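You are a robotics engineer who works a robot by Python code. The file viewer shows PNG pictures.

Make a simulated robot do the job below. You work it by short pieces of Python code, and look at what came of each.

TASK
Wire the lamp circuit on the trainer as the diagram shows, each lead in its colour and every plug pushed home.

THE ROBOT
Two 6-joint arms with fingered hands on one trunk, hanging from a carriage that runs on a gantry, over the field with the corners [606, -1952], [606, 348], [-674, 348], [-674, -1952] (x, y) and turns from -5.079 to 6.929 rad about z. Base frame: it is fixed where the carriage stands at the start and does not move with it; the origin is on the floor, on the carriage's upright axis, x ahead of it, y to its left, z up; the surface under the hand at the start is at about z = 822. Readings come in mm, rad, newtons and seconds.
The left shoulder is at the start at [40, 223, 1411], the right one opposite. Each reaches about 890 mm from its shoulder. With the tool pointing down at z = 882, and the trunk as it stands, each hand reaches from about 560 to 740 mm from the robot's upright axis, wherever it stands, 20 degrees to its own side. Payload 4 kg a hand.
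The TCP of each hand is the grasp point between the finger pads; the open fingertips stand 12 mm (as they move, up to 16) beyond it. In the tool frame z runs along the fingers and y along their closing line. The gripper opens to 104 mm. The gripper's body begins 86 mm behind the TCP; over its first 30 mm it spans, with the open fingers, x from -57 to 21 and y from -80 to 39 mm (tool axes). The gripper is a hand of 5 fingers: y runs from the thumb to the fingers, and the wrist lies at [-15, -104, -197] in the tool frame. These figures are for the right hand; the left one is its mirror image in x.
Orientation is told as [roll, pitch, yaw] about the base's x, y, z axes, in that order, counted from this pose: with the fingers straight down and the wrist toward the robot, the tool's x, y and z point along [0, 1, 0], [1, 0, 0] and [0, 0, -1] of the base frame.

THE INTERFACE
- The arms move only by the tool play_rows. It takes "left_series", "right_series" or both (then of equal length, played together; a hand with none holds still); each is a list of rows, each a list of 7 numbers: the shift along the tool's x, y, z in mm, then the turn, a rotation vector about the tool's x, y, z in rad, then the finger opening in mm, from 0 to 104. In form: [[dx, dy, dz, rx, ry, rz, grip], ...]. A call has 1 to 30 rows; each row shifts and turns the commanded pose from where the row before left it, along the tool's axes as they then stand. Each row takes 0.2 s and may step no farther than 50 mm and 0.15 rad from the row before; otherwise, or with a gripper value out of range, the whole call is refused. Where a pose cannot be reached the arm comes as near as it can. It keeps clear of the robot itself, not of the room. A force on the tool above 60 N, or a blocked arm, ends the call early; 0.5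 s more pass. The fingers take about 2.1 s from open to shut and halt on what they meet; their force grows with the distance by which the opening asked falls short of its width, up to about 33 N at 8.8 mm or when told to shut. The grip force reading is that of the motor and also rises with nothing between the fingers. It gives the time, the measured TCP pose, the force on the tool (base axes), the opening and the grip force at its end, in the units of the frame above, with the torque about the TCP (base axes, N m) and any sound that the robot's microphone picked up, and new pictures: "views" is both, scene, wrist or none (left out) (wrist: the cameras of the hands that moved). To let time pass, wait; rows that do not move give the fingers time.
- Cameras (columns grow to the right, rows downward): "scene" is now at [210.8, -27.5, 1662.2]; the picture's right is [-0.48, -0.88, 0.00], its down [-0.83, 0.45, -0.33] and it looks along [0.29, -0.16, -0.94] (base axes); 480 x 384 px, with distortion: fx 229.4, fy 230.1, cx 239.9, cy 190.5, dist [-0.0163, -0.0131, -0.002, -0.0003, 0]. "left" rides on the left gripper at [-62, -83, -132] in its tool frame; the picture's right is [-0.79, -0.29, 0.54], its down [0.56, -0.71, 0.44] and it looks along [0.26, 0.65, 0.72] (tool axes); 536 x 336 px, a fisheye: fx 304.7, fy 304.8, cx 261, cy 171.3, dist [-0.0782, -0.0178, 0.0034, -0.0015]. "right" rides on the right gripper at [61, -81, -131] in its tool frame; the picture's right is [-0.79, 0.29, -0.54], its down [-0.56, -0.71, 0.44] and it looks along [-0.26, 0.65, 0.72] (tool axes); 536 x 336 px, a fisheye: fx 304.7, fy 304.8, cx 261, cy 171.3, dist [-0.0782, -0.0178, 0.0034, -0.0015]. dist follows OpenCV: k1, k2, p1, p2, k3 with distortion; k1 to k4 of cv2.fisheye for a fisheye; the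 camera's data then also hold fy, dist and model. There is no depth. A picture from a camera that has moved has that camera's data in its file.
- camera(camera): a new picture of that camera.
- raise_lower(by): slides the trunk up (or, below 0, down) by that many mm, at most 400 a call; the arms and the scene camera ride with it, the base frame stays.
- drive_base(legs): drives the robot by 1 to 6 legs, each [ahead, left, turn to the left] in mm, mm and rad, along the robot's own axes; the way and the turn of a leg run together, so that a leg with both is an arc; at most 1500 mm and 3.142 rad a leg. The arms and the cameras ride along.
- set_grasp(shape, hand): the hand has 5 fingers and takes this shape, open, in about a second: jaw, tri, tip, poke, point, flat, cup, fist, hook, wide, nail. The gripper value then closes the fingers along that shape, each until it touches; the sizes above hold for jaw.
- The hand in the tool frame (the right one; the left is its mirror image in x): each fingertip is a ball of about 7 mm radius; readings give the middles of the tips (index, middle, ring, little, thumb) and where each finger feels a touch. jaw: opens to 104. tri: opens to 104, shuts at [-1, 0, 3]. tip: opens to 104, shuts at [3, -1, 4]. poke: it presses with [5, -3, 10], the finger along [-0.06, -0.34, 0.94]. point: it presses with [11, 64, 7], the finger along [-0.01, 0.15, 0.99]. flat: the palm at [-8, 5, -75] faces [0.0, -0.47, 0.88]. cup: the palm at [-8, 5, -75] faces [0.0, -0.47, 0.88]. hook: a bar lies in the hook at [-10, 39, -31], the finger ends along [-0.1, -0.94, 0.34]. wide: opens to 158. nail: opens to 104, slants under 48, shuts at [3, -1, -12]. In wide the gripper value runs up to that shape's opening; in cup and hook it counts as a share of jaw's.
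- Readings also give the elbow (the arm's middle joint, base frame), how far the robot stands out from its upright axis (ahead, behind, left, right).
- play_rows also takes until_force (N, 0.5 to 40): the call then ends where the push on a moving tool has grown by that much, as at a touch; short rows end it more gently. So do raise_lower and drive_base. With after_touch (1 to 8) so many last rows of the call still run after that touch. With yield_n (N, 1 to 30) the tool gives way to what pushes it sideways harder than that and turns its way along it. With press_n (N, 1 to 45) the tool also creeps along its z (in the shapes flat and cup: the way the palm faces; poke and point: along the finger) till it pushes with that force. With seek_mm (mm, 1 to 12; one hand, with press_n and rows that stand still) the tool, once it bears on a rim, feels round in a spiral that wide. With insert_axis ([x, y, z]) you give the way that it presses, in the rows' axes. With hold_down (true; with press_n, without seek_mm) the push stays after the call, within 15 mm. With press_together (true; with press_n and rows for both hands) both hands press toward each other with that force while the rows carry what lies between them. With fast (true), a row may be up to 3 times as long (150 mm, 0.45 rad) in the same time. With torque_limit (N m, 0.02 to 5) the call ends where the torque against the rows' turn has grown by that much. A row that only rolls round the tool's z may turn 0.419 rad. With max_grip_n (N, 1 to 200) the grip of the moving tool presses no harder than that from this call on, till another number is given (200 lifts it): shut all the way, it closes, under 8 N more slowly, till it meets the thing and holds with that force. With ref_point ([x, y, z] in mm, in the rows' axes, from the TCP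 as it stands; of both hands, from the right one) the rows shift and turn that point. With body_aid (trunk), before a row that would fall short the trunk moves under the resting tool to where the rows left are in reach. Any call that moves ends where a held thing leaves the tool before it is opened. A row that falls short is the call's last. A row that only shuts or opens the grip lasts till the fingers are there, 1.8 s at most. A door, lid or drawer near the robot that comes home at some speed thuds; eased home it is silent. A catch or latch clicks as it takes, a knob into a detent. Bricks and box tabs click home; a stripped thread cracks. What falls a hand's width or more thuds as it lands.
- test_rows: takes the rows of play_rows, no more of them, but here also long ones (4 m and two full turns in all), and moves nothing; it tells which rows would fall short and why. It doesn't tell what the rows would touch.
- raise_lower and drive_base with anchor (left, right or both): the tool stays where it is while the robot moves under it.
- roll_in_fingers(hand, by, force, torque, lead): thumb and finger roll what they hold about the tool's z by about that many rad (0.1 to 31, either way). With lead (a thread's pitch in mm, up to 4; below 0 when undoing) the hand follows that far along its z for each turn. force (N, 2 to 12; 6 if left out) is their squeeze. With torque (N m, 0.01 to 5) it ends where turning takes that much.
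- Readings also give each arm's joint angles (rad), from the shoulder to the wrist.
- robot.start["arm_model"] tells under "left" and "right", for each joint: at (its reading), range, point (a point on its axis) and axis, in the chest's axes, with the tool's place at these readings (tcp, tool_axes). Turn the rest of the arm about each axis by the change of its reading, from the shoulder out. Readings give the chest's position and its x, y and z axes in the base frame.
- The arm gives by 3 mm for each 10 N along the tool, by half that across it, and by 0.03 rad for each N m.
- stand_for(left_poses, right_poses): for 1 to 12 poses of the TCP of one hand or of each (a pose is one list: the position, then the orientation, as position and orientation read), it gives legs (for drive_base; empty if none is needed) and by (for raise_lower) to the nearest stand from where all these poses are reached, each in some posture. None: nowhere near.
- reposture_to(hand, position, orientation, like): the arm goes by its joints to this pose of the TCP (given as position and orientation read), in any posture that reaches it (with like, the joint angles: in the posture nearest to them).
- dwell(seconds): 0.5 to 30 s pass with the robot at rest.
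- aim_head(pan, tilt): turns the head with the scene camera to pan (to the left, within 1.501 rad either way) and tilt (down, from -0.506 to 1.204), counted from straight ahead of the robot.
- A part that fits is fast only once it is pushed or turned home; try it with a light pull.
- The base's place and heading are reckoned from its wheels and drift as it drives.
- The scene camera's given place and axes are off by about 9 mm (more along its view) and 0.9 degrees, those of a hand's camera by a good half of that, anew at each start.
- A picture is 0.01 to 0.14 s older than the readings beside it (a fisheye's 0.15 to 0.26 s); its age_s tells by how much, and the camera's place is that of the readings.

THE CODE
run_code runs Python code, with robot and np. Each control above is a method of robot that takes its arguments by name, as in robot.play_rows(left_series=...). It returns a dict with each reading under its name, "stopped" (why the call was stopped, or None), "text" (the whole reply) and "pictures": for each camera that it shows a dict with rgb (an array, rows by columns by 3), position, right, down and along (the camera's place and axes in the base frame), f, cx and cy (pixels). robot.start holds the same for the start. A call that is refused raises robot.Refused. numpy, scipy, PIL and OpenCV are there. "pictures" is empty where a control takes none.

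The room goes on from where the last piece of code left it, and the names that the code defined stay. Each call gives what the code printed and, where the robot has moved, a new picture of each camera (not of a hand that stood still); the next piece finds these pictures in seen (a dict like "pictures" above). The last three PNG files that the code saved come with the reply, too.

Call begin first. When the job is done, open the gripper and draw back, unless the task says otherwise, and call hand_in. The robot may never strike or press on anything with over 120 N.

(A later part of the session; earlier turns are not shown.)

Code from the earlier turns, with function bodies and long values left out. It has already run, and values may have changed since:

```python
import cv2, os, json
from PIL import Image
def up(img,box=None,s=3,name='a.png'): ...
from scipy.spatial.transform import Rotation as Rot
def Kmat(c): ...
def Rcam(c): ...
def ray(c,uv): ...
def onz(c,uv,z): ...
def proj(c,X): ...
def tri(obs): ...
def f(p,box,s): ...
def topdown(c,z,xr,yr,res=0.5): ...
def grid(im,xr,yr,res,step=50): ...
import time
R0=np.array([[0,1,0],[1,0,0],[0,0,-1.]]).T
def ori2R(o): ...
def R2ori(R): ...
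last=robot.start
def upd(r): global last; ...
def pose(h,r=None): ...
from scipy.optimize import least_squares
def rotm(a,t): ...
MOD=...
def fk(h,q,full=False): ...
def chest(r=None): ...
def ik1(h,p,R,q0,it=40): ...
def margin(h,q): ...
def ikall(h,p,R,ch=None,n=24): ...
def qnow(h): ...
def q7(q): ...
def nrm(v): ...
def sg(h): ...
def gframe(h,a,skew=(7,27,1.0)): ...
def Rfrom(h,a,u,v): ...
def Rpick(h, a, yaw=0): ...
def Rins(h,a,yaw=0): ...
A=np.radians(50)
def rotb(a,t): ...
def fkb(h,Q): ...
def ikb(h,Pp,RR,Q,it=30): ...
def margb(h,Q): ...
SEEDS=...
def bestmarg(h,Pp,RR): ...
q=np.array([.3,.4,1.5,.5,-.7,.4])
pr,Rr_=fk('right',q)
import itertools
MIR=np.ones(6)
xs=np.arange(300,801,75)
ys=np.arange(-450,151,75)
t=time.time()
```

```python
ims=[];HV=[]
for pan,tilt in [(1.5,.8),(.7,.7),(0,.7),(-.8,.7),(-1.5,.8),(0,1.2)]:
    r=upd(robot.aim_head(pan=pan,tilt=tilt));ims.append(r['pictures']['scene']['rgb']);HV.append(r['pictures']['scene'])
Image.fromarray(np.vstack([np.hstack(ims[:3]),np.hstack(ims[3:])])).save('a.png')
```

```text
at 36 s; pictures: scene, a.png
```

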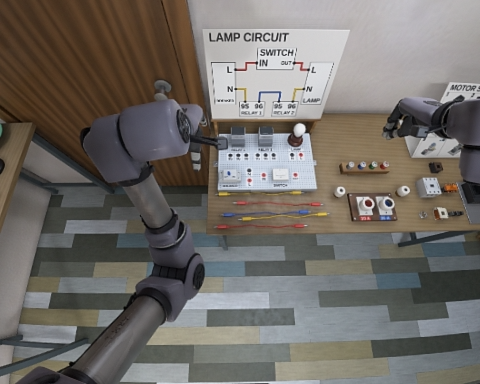

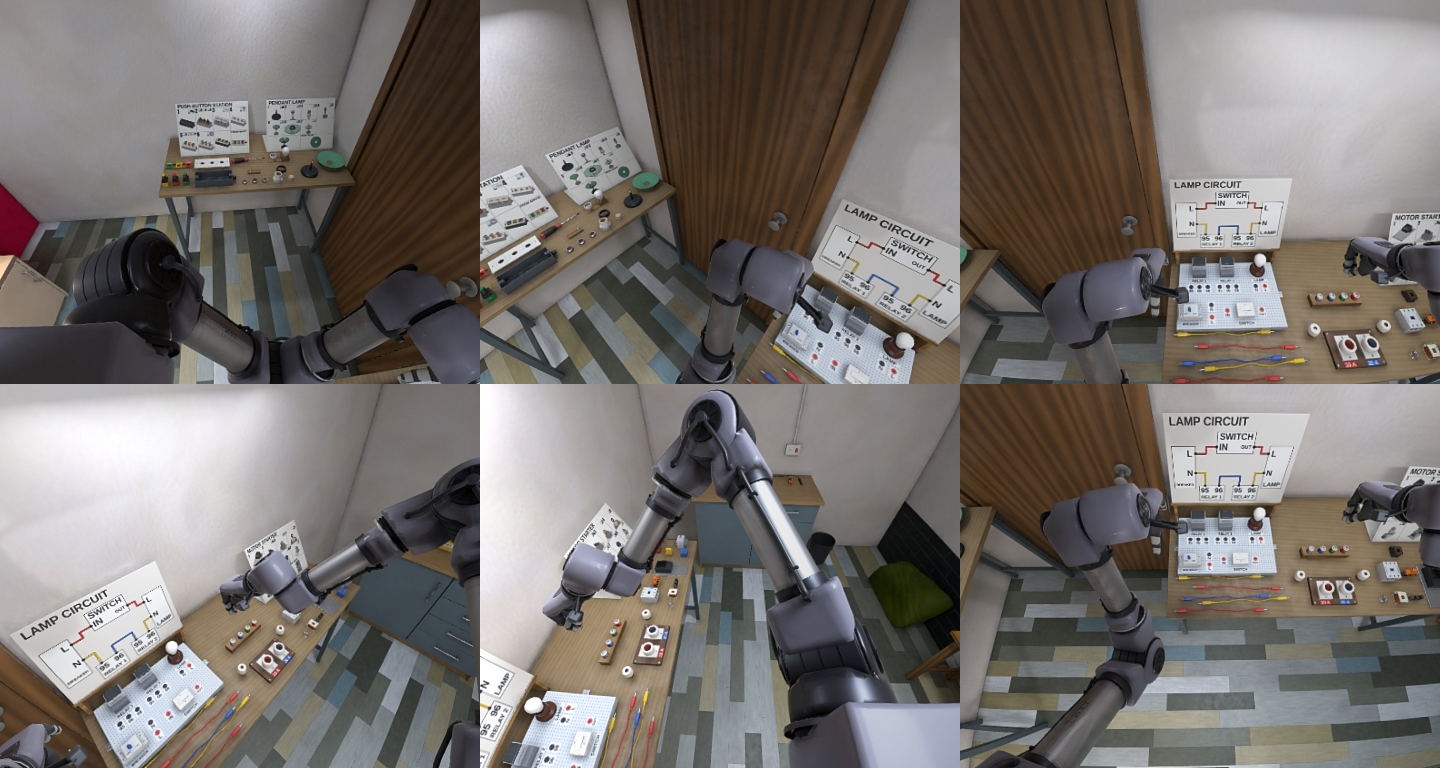

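```python
for ch in [(np.array([60,150,1350.]),np.eye(3)),(np.array([100,150,1411.]),np.eye(3))]:
  print(ch[0])
  for nm,p,R in [('pick',[460,-270,830],Rpick('right',A)),('pick',[535,-225,830],Rpick('right',A)),('view',[480,-270,930],R0),('ins0',[698,-100,880],Rins('right',A,0)),('ins-45',[698,-100,880],Rins('right',A,-.78)),('ins+30',[698,-100,880],Rins('right',A,.5)),('ins0',[695,-260,880],Rins('right',A,0))]:
    print(nm,p)
    for q in ikall('right',p,R,ch,30):
        ps=fk('right',q,True)[2]+ch[0]
        print('    ',q,round(margin('right',q),2),'elbow',ps[2].round(),'wrist',ps[4].round())
```

```text
[  60.  150. 1350.]
pick [460, -270, 830]
     [-0.25  0.06  1.5  -1.28 -0.8   0.72] 0.46 elbow [  45.  -95. 1010.] wrist [ 348. -112.  942.]
     [-0.27  0.24  1.87  2.28  0.99 -2.8 ] 0.2 elbow [  40. -156. 1020.] wrist [ 348. -112.  942.]
pick [535, -225, 830]
     [-0.03 -0.04  1.3  -1.38 -0.82  0.7 ] 0.36 elbow [ 119.  -58. 1005.] wrist [423. -67. 942.]
     [-0.06  0.08  1.7   2.17  0.96 -2.89] 0.12 elbow [ 110.  -99. 1006.] wrist [423. -67. 942.]
view [480, -270, 930]
     [-0.3   0.79  2.09  0.5  -1.05  0.42] 0.43 elbow [  58. -318. 1110.] wrist [ 376. -285. 1127.]
     [-0.27  1.14  1.82 -2.24  0.78 -2.82] 0.18 elbow [  91. -386. 1204.] wrist [ 376. -285. 1127.]
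     [-1.1   1.94  1.9  -0.4  -0.42  2.3 ] 0.06 elbow [ 223. -394. 1379.] wrist [ 376. -285. 1127.]
ins0 [698, -100, 880]
     [ 0.46  0.18  1.23  0.65 -1.05  0.33] 0.58 elbow [ 277. -134. 1059.] wrist [ 586. -212. 1038.]
ins-45 [698, -100, 880]
     [ 0.3  -0.07  1.35 -0.3  -0.88  1.36] 0.33 elbow [ 229.  -48. 1031.] wrist [ 540. -101. 1038.]
ins+30 [698, -100, 880]
     [ 0.84  0.22  0.6   0.94 -1.25 -0.38] 0.56 elbow [ 370. -149. 1148.] wrist [ 654. -252. 1038.]
ins0 [695, -260, 880]
     [ 0.64  0.45  0.82  1.03 -1.04 -0.02] 0.78 elbow [ 310. -224. 1121.] wrist [ 583. -372. 1038.]
     [ 0.74  0.52  0.29 -1.82  0.94  2.59] 0.26 elbow [ 323. -244. 1149.] wrist [ 583. -372. 1038.]
[ 100.  150. 1411.]
pick [460, -270, 830]
     [-0.3   0.09  1.33 -1.49 -0.75  1.04] 0.49 elbow [  67. -103. 1075.] wrist [ 348. -112.  942.]
     [-0.33  0.19  1.73  2.11  0.87 -2.61] 0.4 elbow [  59. -137. 1081.] wrist [ 348. -112.  942.]
pick [535, -225, 830]
     [-0.09 -0.02  1.15 -1.55 -0.78  0.99] 0.39 elbow [ 138.  -68. 1066.] wrist [423. -67. 942.]
     [-0.13  0.05  1.58  2.02  0.86 -2.68] 0.32 elbow [ 127.  -90. 1066.] wrist [423. -67. 942.]
view [480, -270, 930]
     [-0.43  0.71  2.02  0.41 -0.88  0.38] 0.49 elbow [  59. -297. 1161.] wrist [ 376. -285. 1127.]
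     [-0.41  1.07  1.78 -2.33  0.64 -2.83] 0.17 elbow [ 102. -375. 1247.] wrist [ 376. -285. 1127.]
ins0 [698, -100, 880]
     [ 0.34  0.18  1.21  0.7  -0.94  0.25] 0.58 elbow [ 282. -134. 1102.] wrist [ 586. -212. 1038.]
     [ 0.37  0.32  0.86 -2.06  0.79  2.99] 0.01 elbow [ 287. -182. 1118.] wrist [ 586. -212. 1038.]
ins-45 [698, -100, 880]
     [ 0.18 -0.07  1.3  -0.34 -0.72  1.43] 0.33 elbow [ 232.  -49. 1079.] wrist [ 540. -101. 1038.]
ins+30 [698, -100, 880]
     [ 0.71  0.23  0.63  0.99 -1.18 -0.45] 0.59 elbow [ 382. -151. 1177.] wrist [ 654. -252. 1038.]
     [ 0.99  0.23  0.07  1.06 -1.05 -0.74] 0.04 elbow [ 437. -151. 1254.] wrist [ 654. -252. 1038.]
ins0 [695, -260, 880]
     [ 0.54  0.46  0.78  1.13 -0.95 -0.14] 0.75 elbow [ 325. -225. 1162.] wrist [ 583. -372. 1038.]
     [ 0.66  0.5   0.2  -1.67  0.88  2.4 ] 0.17 elbow [ 348. -237. 1189.] wrist [ 583. -372. 1038.]
at 36 s; pictures: none, as the robot has not moved
```

```python
QREF=np.array([.2,.3,1.5,.3,-1.0,.4])
def iknear(h,p,R,q0=None,ch=None):
    cp,cR=ch or chest()
    return ik1(h,cR.T@(np.array(p,float)-cp),cR.T@R,qnow(h) if q0 is None else q0,80)
def show(hs=('right',)):
    for h in hs:
        print(h,np.array(last[h+'_position']),np.array(last[h+'_orientation']).round(3).tolist(),'F',last[h+'_contact_force'],'w',last[h+'_grip_width'],'gf',last[h+'_finger_force'],'q',qnow(h),'m',round(margin(h,qnow(h)),2))
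for h,p in [('left',[520,400,1120]),('right',[520,-400,1120])]:
    upd(robot.set_grasp(shape='tip',hand=h))
    q,e=iknear(h,p,R0,QREF);print(q,e,margin(h,q))
    try:
        upd(robot.reposture_to(hand=h,position=p,orientation=[0,0,0],like=q7(q)))
    except robot.Refused as ex: print(ex)
    show([h])
print(last['chest position'],last['stands out'])
```

```text
[ 0.28  0.58  2.02  0.54 -1.58  0.24] 8.549887067326578e-06 0.42438028294169383
left [ 520.9  400.7 1120.2] [0.003, 0.0, 0.001] F [-0.1, -0.3, 0.0] w 104.2 gf 0.2 q [ 0.27  0.59  2.02  0.54 -1.58  0.24] m 0.43
[ 0.28  0.58  2.02  0.54 -1.58  0.24] 9.044006578558905e-06 0.4222990029018987
right [ 519.9 -399.5 1119.5] [0.002, -0.004, -0.003] F [0.3, 0.0, 0.7] w 96.8 gf 0.1 q [ 0.28  0.59  2.02  0.55 -1.58  0.25] m 0.42
[1.0, 0.1, 1408.0] [588.0, 94.0, 487.0, 489.0]
at 50 s; pictures: scene, right, left
```

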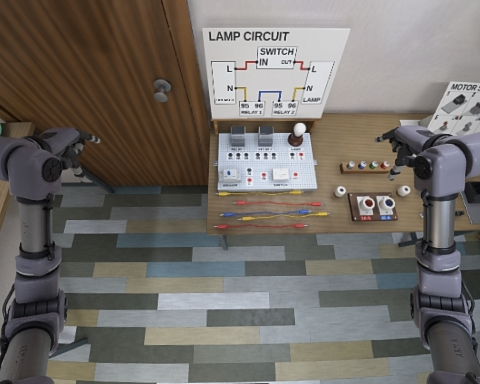

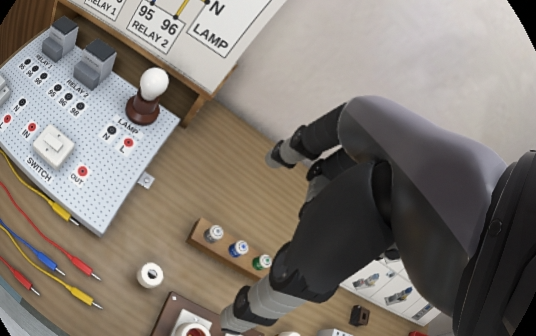

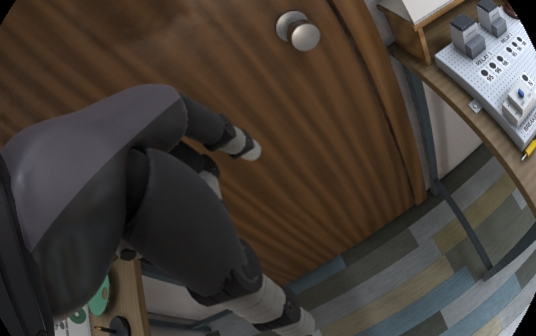

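```python
GR={'left':104,'right':104}
def mkrows(p0,R0_,way,grip,step=40,astep=.12):
    rows=[];poses=[];p=np.array(p0,float);R=R0_.copy()
    for (p1,R1) in way:
        p1=np.array(p1,float);rv=Rot.from_matrix(R.T@R1).as_rotvec()
        n=max(1,int(np.ceil(max(np.linalg.norm(p1-p)/step,np.linalg.norm(rv)/astep))))
        d=(p1-p)/n
        for i in range(n):
            rows.append([*map(float,R.T@d),*map(float,rv/n),float(grip)])
            p=p+d;R=R@Rot.from_rotvec(rv/n).as_matrix();poses.append((p.copy(),R.copy()))
    return rows,poses
def checkpath(h,poses):
    q=qnow(h);mm=9;emax=0;dmax=0
    for p,R in poses:
        q1,e=iknear(h,p,R,q);dmax=max(dmax,np.abs(q1-q).max());q=q1;mm=min(mm,margin(h,q));emax=max(emax,e)
    return mm,emax,dmax,q
def move(h,p=None,R=None,grip=None,way=None,step=40,astep=.12,force=False,**kw):
    p0,Rc=pose(h)
    if grip is not None: GR[h]=grip
    if way is None: way=[(p0 if p is None else p,Rc if R is None else R)]
    rows,poses=mkrows(p0,Rc,way,GR[h],step,astep)
    mm,e,dm,q=checkpath(h,poses)
    if (e>1 or mm<0.01 or dm>.6) and not force:
        raise Exception('path bad: margin %.2f err %.1f dq %.2f'%(mm,e,dm))
    for i in range(0,len(rows),30):
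        r=upd(robot.play_rows(**{h+'_series':rows[i:i+30]},**kw))
        if r['stopped']: break
    return r
def rel(h,d,**kw): return move(h,pose(h)[0]+np.array(d,float),**kw)
def setgrip(h,g,n=2,**kw):
    GR[h]=g;return upd(robot.play_rows(**{h+'_series':[[0,0,0,0,0,0,g]]*n},**kw))
LOG=[]
def snap(cam):
    r=robot.camera(camera=cam);c=dict(r['pictures'][cam]);c['cam']=cam
    if cam!='scene': c['tp'],c['tR']=pose(cam)
    c['base']=list(last['robot x, y, heading']);c['id']=len(LOG);LOG.append(c);return c
upd(robot.drive_base(legs=[[90,150,0]]))
print(last['robot x, y, heading'],last['chest position'],last['chest axes']);show(['left','right'])
move('right',[480,-300,980],R0,grip=30);show()
upd(robot.dwell(seconds=.5))
c=snap('right');up(c['rgb'],None,2.5,'a.png')
print(robot.camera(camera='right').keys())
```

```text
[84.4, 148.2, -0.004] [89.2, 150.9, 1407.0] [[1.0, -0.0012, 0.0001], [0.0012, 1.0, 0.0001], [-0.0001, -0.0001, 1.0]]
left [ 608.6  549.1 1119.9] [0.002, 0.002, -0.001] F [-0.2, 0.6, 1.2] w 104.2 gf 0.0 q [ 0.28  0.59  2.02  0.55 -1.59  0.24] m 0.42
right [ 608.3 -250.8 1118.8] [0.002, -0.004, -0.004] F [-0.6, 0.6, -0.5] w 96.8 gf 0.1 q [ 0.28  0.59  2.02  0.55 -1.58  0.25] m 0.42
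right [ 480.7 -298.3  980.8] [0.004, -0.005, -0.004] F [0.2, -0.1, 0.5] w 31.3 gf 0.1 q [-0.53  1.05  2.08  0.49 -0.77  0.66] m 0.43
dict_keys(['stopped', 'text', 'taken', 'pictures'])
at 56 s; pictures: scene, right, left, a.png
```

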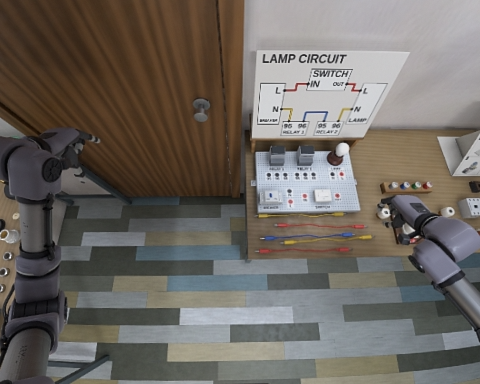

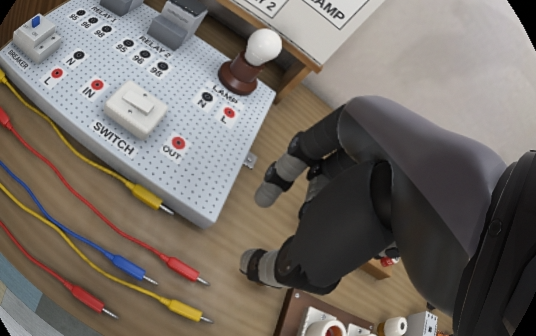

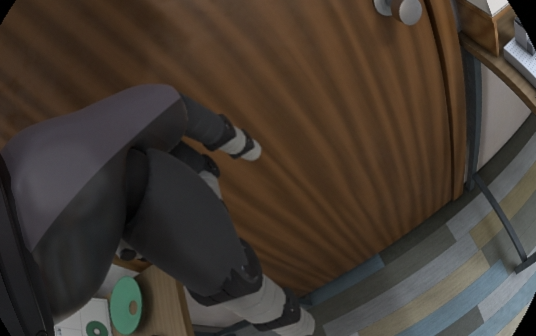

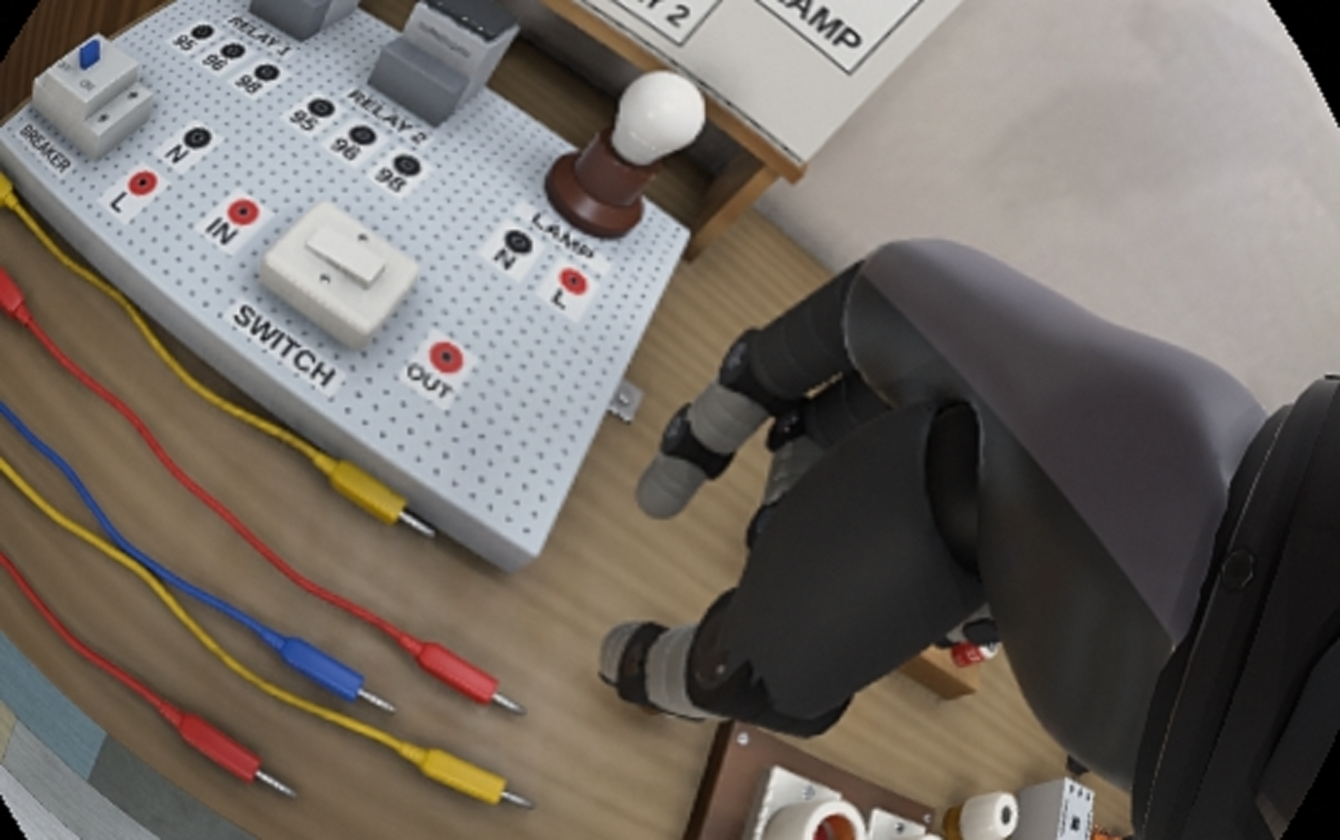

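```python
def Rz(t): return rotm([0,0,1],t)
def Ry(t): return rotm([0,1,0],t)
def Rx(t): return rotm([1,0,0],t)
CAL=[LOG[0]]
views=[([560,-200,980],Rz(0)@R0),([600,-120,960],Rz(-.5)@R0),([620,-200,960],Rz(.4)@R0),([650,-150,950],Rins('right',A,0)),([620,-120,950],Rins('right',A,-.7)),
([600,-300,960],Rpick('right',.45,0)),([520,-280,950],Rpick('right',A,0)),([500,-300,900],Rz(-.3)@R0),([500,-120,920],Rz(-.2)@R0)]
for p,R in views:
    try:
        move('right',p,R);upd(robot.dwell(seconds=.6));CAL.append(snap('right'));show()
    except Exception as ex: print(p,ex)
def mosaic(cs,nc=3,name='a.png'):
    ims=[c['rgb'] if isinstance(c,dict) else c for c in cs]
    while len(ims)%nc: ims.append(np.zeros_like(ims[0]))
    Image.fromarray(np.vstack([np.hstack(ims[i:i+nc]) for i in range(0,len(ims),nc)])).save(name)
mosaic(CAL[1:])
```

```text
right [ 558.2 -202.1  981.7] [-0.002, 0.004, 0.004] F [-0.4, 0.6, -0.3] w 28.9 gf 0.1 q [-0.02  0.35  2.    0.28 -1.32  0.14] m 0.51
right [ 599.4 -119.3  959.8] [0.0, 0.006, -0.498] F [0.2, -1.3, 0.9] w 28.9 gf 0.0 q [ 0.14 -0.15  1.74 -0.45 -1.3   0.46] m 0.25
right [ 619.8 -202.6  958.5] [-0.002, -0.003, 0.395] F [1.0, 0.4, -0.3] w 28.9 gf 0.0 q [ 0.19  0.37  1.71  0.6  -1.27 -0.34] m 0.74
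right [ 650.1 -146.6  950.7] [0.667, 0.132, -0.215] F [0.3, -0.7, -0.5] w 28.9 gf 0.0 q [ 0.21  0.35  1.57  0.78 -1.1   0.42] m 0.75
right [ 619.2 -121.5  950. ] [0.67, 0.125, -0.924] F [-0.4, -0.1, -0.7] w 28.9 gf 0.0 q [-0.01 -0.    1.79 -0.14 -0.99  1.22] m 0.4
right [ 602.7 -299.7  958.1] [-0.451, -0.142, -0.21] F [0.5, 0.4, 0.5] w 28.9 gf 0.0 q [ 0.08  0.22  1.64 -0.39 -1.04  0.23] m 0.62
right [ 517.9 -280.1  950.3] [-0.866, -0.222, -0.138] F [0.3, 0.5, 0.9] w 28.9 gf 0.0 q [-0.18  0.07  1.66 -1.08 -0.88  0.43] m 0.47
right [ 501.  -300.5  900. ] [-0.005, 0.005, -0.303] F [0.6, -0.7, 0.1] w 28.9 gf 0.1 q [-0.26  0.54  1.83  0.2  -0.97  0.54] m 0.68
right [ 496.6 -120.   921.5] [0.0, -0.009, -0.197] F [-0.1, -0.3, -0.1] w 28.9 gf 0.0 q [-0.21 -0.09  2.02 -0.19 -1.17  0.16] m 0.31
at 78 s; pictures: scene, right, a.png
```

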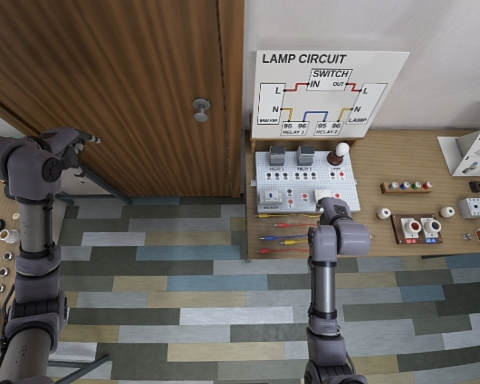

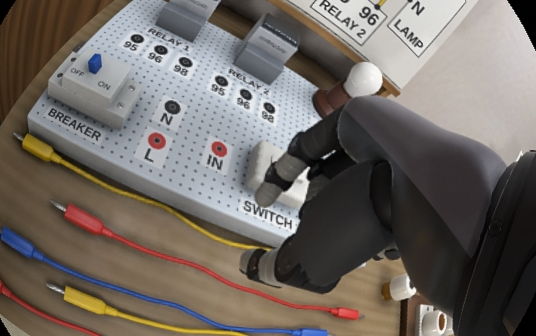

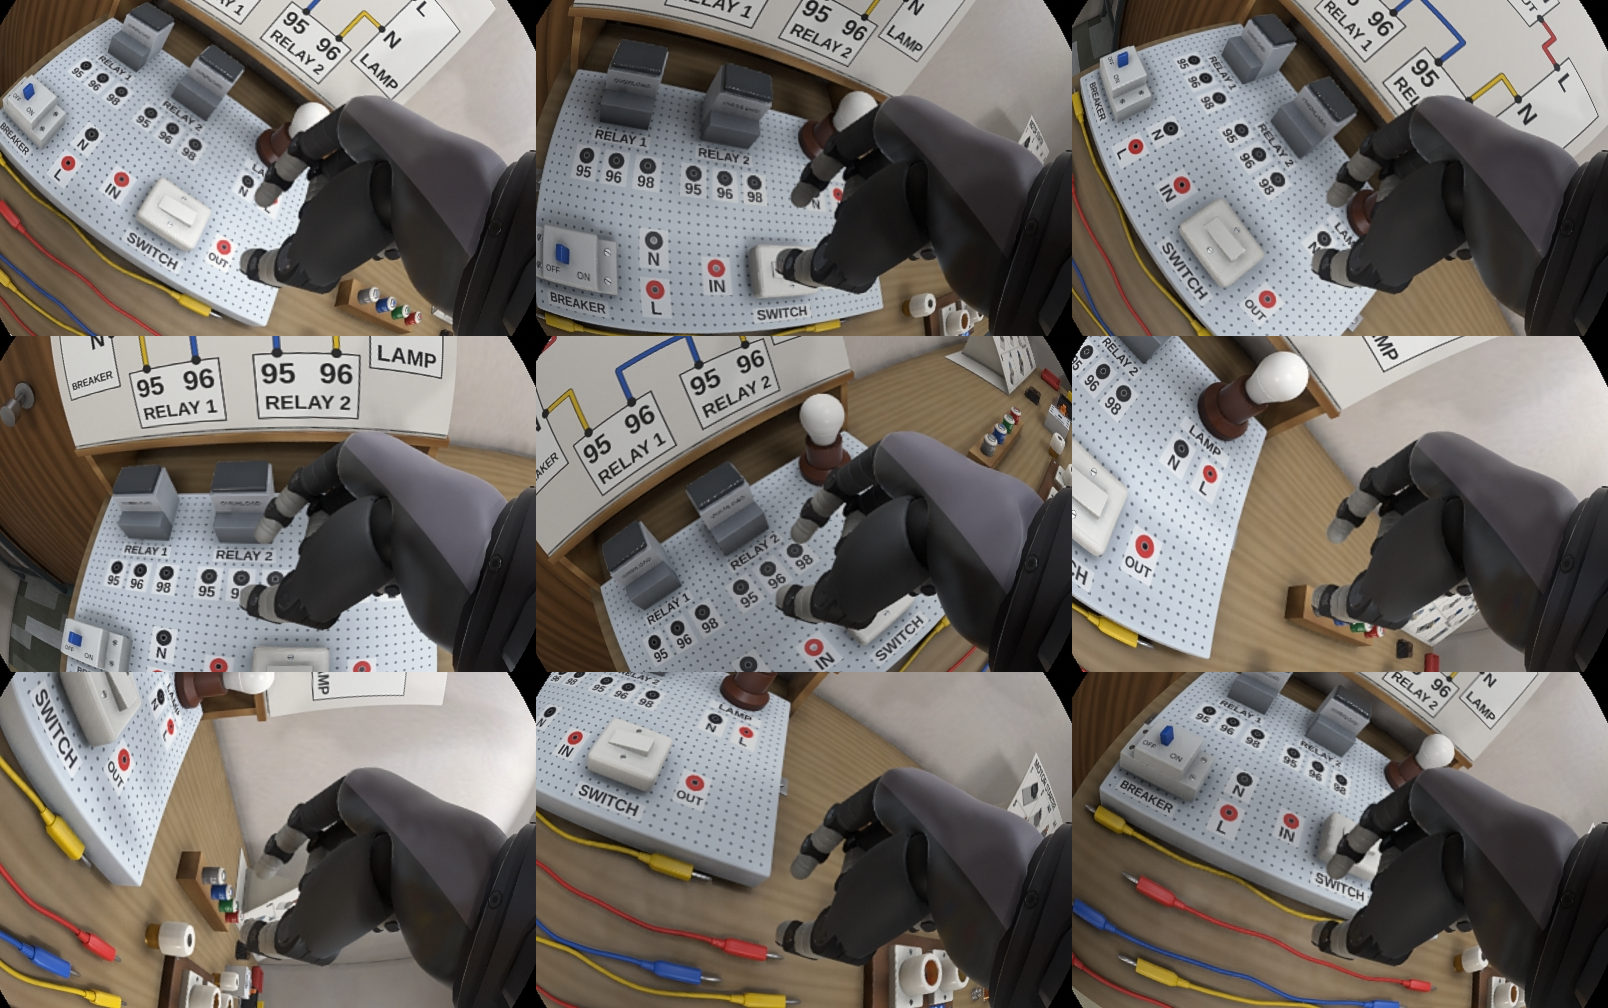

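```python
SOCK={'R1_95':[700,30,840],'R1_96':[700,-3,840],'R1_98':[699,-36,840],'R2_95':[698,-84,840],'R2_96':[698,-117,840],'R2_98':[697,-150,840],'LN':[695,-225,840],'LL':[695,-261,840],'OUT':[606,-230,840],'IN':[607,-105,840],'BN':[628,-47,840],'BL':[585,-48,840]}
SOCK={k:np.array(v,float) for k,v in SOCK.items()}
def patch(c,X,half=20,res=.25):
    return topdown(c,X[2],(X[0]-half,X[0]+half),(X[1]-half,X[1]+half),res)
rows=[]
for c in CAL:
    rows.append(np.hstack([patch(c,X,20,1/3)[:120,:120] for X in SOCK.values()]))
Image.fromarray(np.vstack(rows)).save('a.png')
for c in CAL[:3]:
    print(c['tR'].T@(c['position']-c['tp']),(c['tR'].T@Rcam(c)).round(4).tolist())
```

```text
[  60.33  -83.32 -131.51] [[-0.7896, -0.5572, -0.257], [0.2886, -0.7069, 0.6458], [-0.5415, 0.4357, 0.719]]
[  60.56  -81.18 -130.6 ] [[-0.7904, -0.5572, -0.2547], [0.29, -0.7064, 0.6457], [-0.5397, 0.4365, 0.7199]]
[  60.32  -81.39 -130.21] [[-0.7897, -0.5572, -0.2569], [0.2868, -0.7053, 0.6483], [-0.5424, 0.4383, 0.7167]]
at 78 s; pictures: a.png
```

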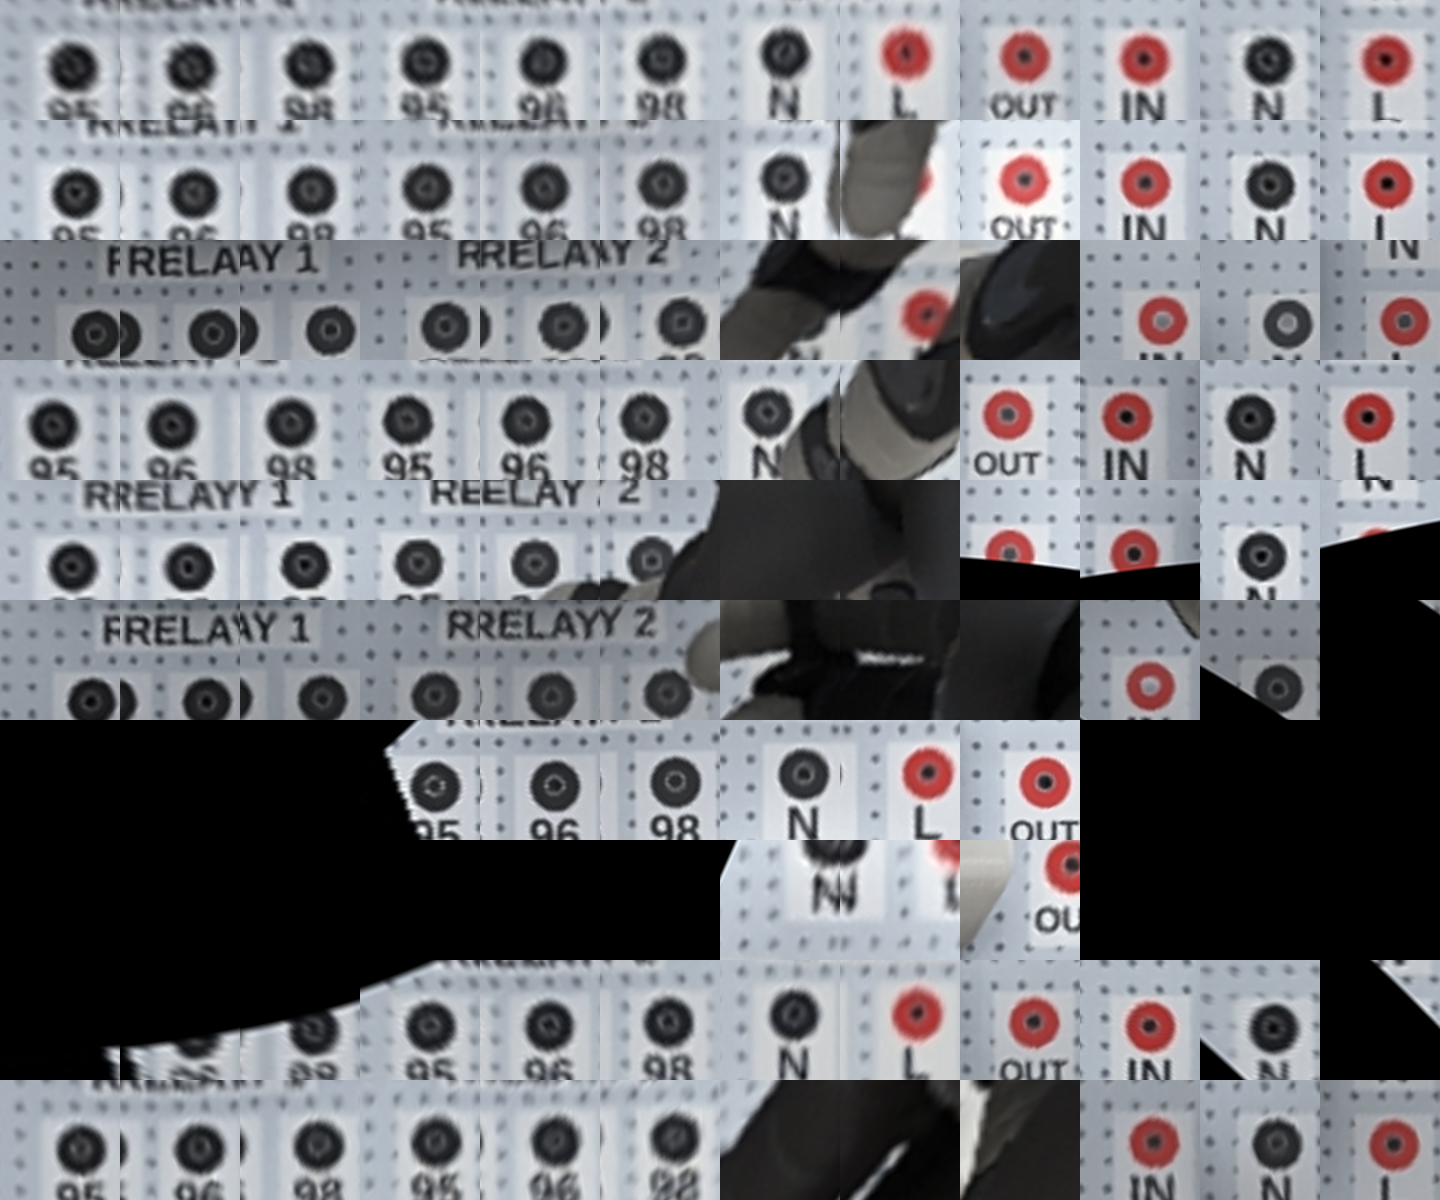

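```python
from scipy.ndimage import map_coordinates, gaussian_filter
def findsock(c,X,half=26,res=.25,rad=8.2,maxoff=16):
    im=patch(c,X,half,res).astype(np.float32)
    g=im[...,1]*.5+im[...,2]*.5
    n=int((rad+1.8)/res);yy,xx=np.mgrid[-n:n+1,-n:n+1];rr=np.hypot(xx,yy)*res
    T=np.where(rr<rad,0,1).astype(np.float32);T=cv2.GaussianBlur(T,(0,0),2)
    m=cv2.matchTemplate(g,T,cv2.TM_CCOEFF_NORMED)
    yy,xx=np.mgrid[:m.shape[0],:m.shape[1]];m[np.hypot(yy+n-half/res,xx+n-half/res)*res>maxoff]=-1
    i,j=np.unravel_index(m.argmax(),m.shape);sc=m.max();cy,cx=i+n,j+n
    gs=gaussian_filter(g,1.)
    for it in range(2):
        th=np.linspace(0,2*np.pi,48,endpoint=False);rs=np.arange((rad-2.5)/res,(rad+2.5)/res,.25)
        V=map_coordinates(gs,[cy+np.outer(np.sin(th),rs),cx+np.outer(np.cos(th),rs)],order=1)
        D=np.diff(V,axis=1).clip(0)**3;re=(D*(rs[1:]-.125)).sum(1)/(D.sum(1)+1e-9)
        Am=np.c_[np.cos(th),np.sin(th),np.ones(48)];s=np.linalg.lstsq(Am,re,rcond=None)[0];err=(Am@s-re).std()*res
        cx+=s[0];cy+=s[1]
    Xn=np.array([X[0]+half-cy*res,X[1]+half-cx*res,X[2]])
    uv=proj(c,Xn)[0]
    ok=sc>.72 and err<.3 and abs(s[2]*res-rad)<.9 and 8<uv[0]<c['rgb'].shape[1]-8 and 8<uv[1]<c['rgb'].shape[0]-8
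    return ok,uv,Xn,sc,err,s[2]*res
OBS=[]
for i,c in enumerate(CAL):
    s=''
    for k,X in SOCK.items():
        ok,uv,Xn,sc,err,rad=findsock(c,X)
        if ok: OBS.append((i,k,uv));s+=' %s(%.2f %.1f)'%(k,err,rad)
    print(i,s)
keys=list(SOCK)
CT0={'right':(np.array([61,-81,-131.]),Rcam(dict(right=[-0.79,0.289,-0.541],down=[-0.557,-0.706,0.437],along=[-0.256,0.647,0.718]))),
     'left':(np.array([-62,-83,-132.]),Rcam(dict(right=[-0.79,-0.289,0.542],down=[0.558,-0.706,0.436],along=[0.257,0.647,0.718])))}
def withpose(c,p,R):
    d=dict(c);d['position']=p;d['right'],d['down'],d['along']=R.T;return d
def camA(c,x): # given camera pose + offset
    R=Rcam(c);return withpose(c,c['position']+R@x[:3],R@Rot.from_rotvec(x[3:6]).as_matrix())
def camB(c,x):
    t,Rt=CT0[c['cam']];R=c['tR']@Rt;return withpose(c,c['tp']+c['tR']@t+R@x[:3],R@Rot.from_rotvec(x[3:6]).as_matrix())
for F in [camA,camB]:
    def res_(x):
        cs=[F(c,x) for c in CAL];Xs=np.c_[x[7:].reshape(-1,2),np.full(12,x[6])]
        return np.concatenate([proj(cs[i],Xs[keys.index(k)])[0]-uv for i,k,uv in OBS])
    x0=np.r_[np.zeros(6),840,np.array([SOCK[k][:2] for k in keys]).ravel()]
    s=least_squares(res_,x0,loss='soft_l1');print(F.__name__,s.x[:3],s.x[3:6]*1000,s.x[6],s.fun.std());print(s.x[7:].reshape(-1,2).round(1).tolist())
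    if F is camA: sA=s
```

```text
0  R1_95(0.28 8.0) R1_96(0.24 8.1) R1_98(0.17 8.0) R2_95(0.21 8.0) R2_96(0.20 7.9) R2_98(0.20 8.0) LN(0.25 8.1) LL(0.28 8.0) OUT(0.12 8.1) IN(0.13 8.0) BN(0.16 8.0) BL(0.09 8.0)
1  R1_95(0.11 8.0) R1_96(0.14 8.1) R1_98(0.15 8.1) R2_95(0.15 8.1) R2_96(0.15 8.0) R2_98(0.16 8.1) LN(0.17 8.1) OUT(0.14 8.0) IN(0.10 8.1) BN(0.13 8.1) BL(0.10 8.0)
2  R1_95(0.08 8.1) R1_96(0.09 8.1) R1_98(0.11 8.1) R2_95(0.14 8.2) R2_96(0.19 8.1) R2_98(0.19 8.1) IN(0.10 8.0) BN(0.08 8.1) BL(0.07 8.0)
3  R1_95(0.14 8.1) R1_96(0.10 8.2) R1_98(0.12 8.2) R2_95(0.22 8.1) R2_96(0.16 8.1) R2_98(0.17 8.2) LN(0.18 8.1) OUT(0.08 8.1) IN(0.11 8.2) BN(0.11 8.1) BL(0.07 8.1)
4  R1_95(0.10 7.9) R1_96(0.12 8.0) R1_98(0.13 8.0) R2_95(0.13 8.0) R2_96(0.12 8.0) BN(0.12 8.0)
5  R1_95(0.10 7.9) R1_96(0.10 7.9) R1_98(0.11 8.0) R2_95(0.11 8.0) R2_96(0.13 7.9) R2_98(0.16 7.9) IN(0.08 8.0)
6  R2_95(0.12 8.3) R2_96(0.11 8.3) R2_98(0.06 8.4) LN(0.10 8.4) LL(0.11 8.4) OUT(0.05 8.3)
7 
8  R2_95(0.12 8.2) R2_96(0.18 8.1) R2_98(0.13 8.2) LN(0.13 8.2) LL(0.18 8.2) OUT(0.10 8.2) IN(0.11 8.2) BN(0.10 8.1)
9  R1_95(0.13 8.2) R1_96(0.16 8.2) R1_98(0.14 8.2) R2_95(0.19 8.2) R2_96(0.22 8.1) R2_98(0.25 8.1) IN(0.15 8.2) BN(0.17 8.3) BL(0.13 8.3)
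camA [ -2.24  -0.07 -14.06] [ -6.04 -10.86  -1.44] 850.3738426202397 0.42092156190394076
[[680.2, 30.3], [680.3, -1.6], [680.3, -33.5], [680.3, -79.7], [680.4, -111.5], [680.4, -143.5], [680.3, -218.6], [680.3, -254.7], [592.4, -223.9], [592.5, -99.8], [612.3, -43.8], [570.2, -43.9]]
camB [ -1.1   -0.64 -14.77] [-7.44 -9.98 -7.8 ] 850.5197599090317 0.5351500723226507
[[679.9, 29.8], [680.1, -2.1], [680.3, -34.1], [680.7, -80.2], [680.9, -112.1], [680.9, -144.4], [681.5, -219.2], [681.8, -254.9], [593.6, -224.7], [592.5, -101.0], [612.4, -44.5], [570.2, -44.9]]
at 78 s; pictures: none, as the robot has not moved
```

```python
XC={'right':sA.x[:6].copy()}
def cal(c): return camA(c,XC[c['cam']])
def drawball(im,c,X,r,s,col,box=(0,0)):
    o=c['position'];d=nrm(X-o);a=nrm(np.cross(d,[0.3,.5,1]));b=np.cross(d,a)
    th=np.linspace(0,2*np.pi,40);uv=proj(c,X+r*(np.outer(np.cos(th),a)+np.outer(np.sin(th),b)))
    cv2.polylines(im,[(((uv-box)+.5)*s-.5).round().astype(np.int32)],True,col,1)
ims=[]
for g in [100,60,20]:
    setgrip('right',g,3);upd(robot.dwell(seconds=.6));c=snap('right');ft=np.array(last['right_fingertips']);c['ft']=ft
    im=cv2.resize(c['rgb'][110:336,190:330],None,fx=4,fy=4,interpolation=cv2.INTER_CUBIC)
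    for i in [0,4]:
        X=c['tp']+c['tR']@ft[i]
        drawball(im,c,X,7,4,(255,0,0),(190,110));drawball(im,cal(c),X,7,4,(0,255,0),(190,110))
    ims.append(im)
mosaic(ims)
```

```text
at 86 s; pictures: scene, right, a.png
```

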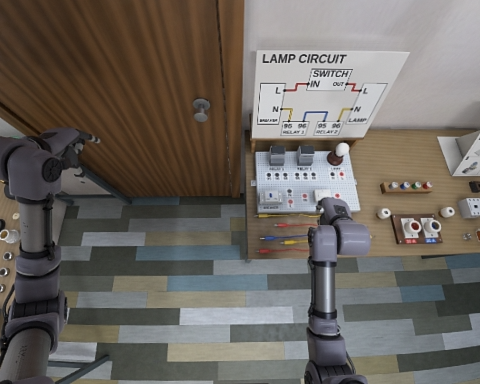

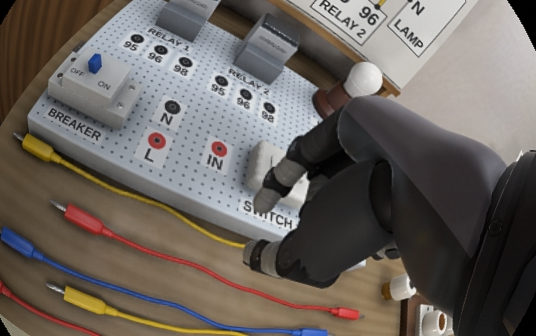

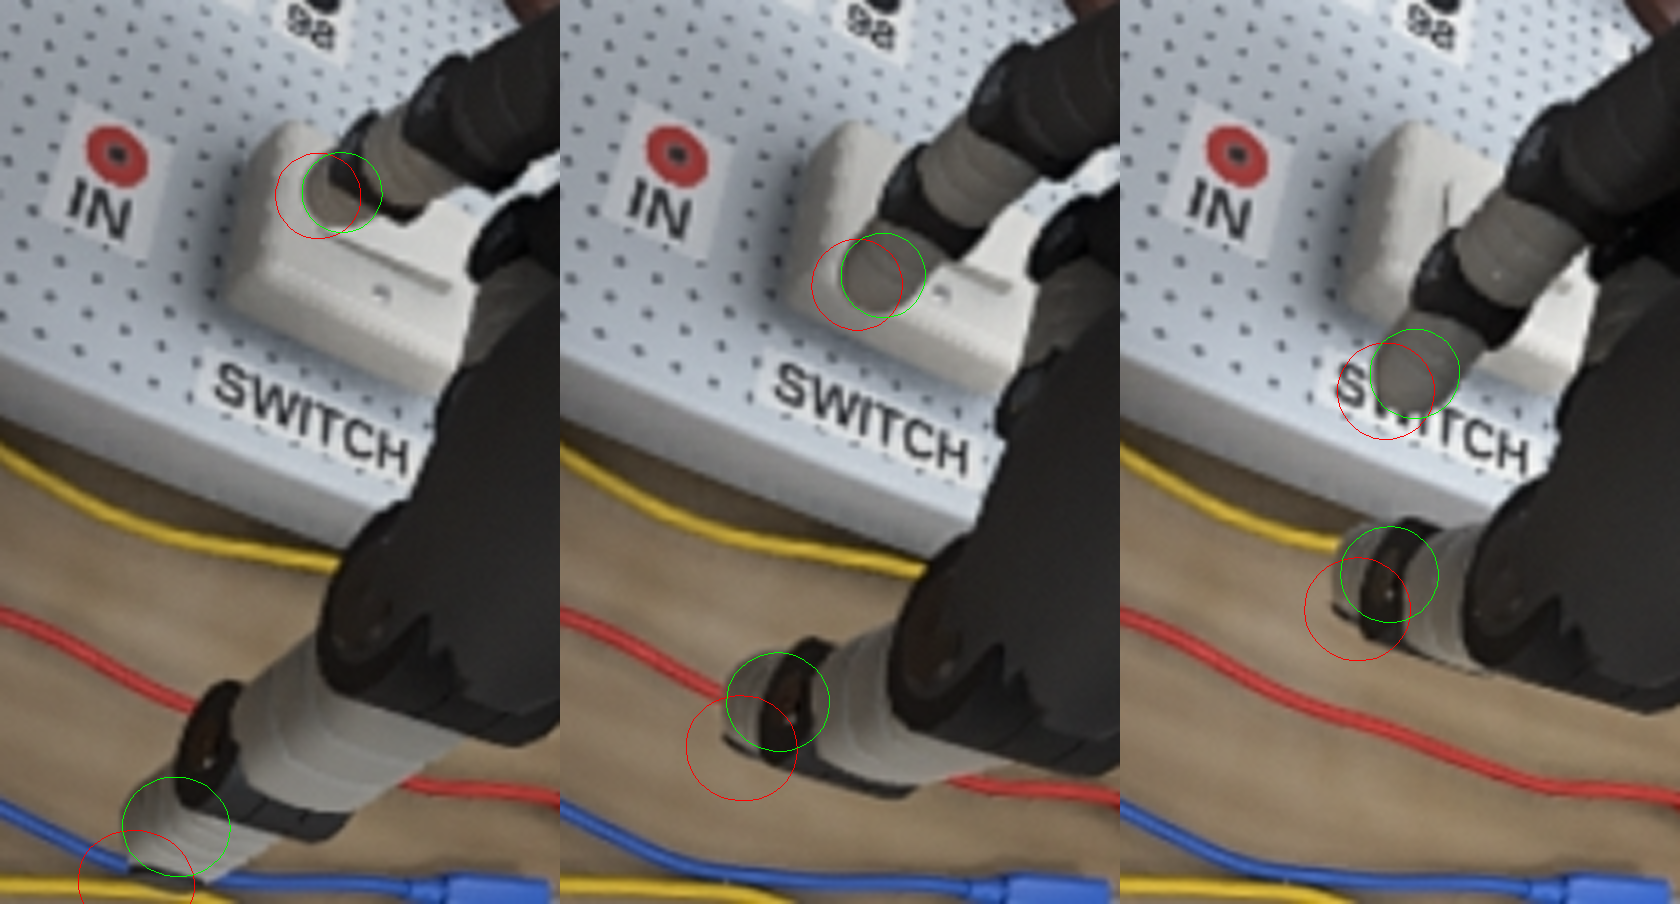

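```python
for k,xy in zip(keys,sA.x[7:].reshape(-1,2)): SOCK[k]=np.r_[xy,sA.x[6]]
ZB=sA.x[6]
xr=(370,560);yr=(-370,-170)
ims=[grid(topdown(cal(CAL[i]),828,xr,yr,.4),xr,yr,.4,20) for i in [0,7,8]]
mosaic(ims,3,'a.png')
xr=(370,560);yr=(-120,120)
ims=[grid(topdown(cal(CAL[i]),828,xr,yr,.4),xr,yr,.4,20) for i in [0,9]]
mosaic(ims,2,'b.png')
up(CAL[8]['rgb'][160:336,60:280],None,6,'c.png')
```

```text
at 86 s; pictures: a.png, b.png, c.png
```

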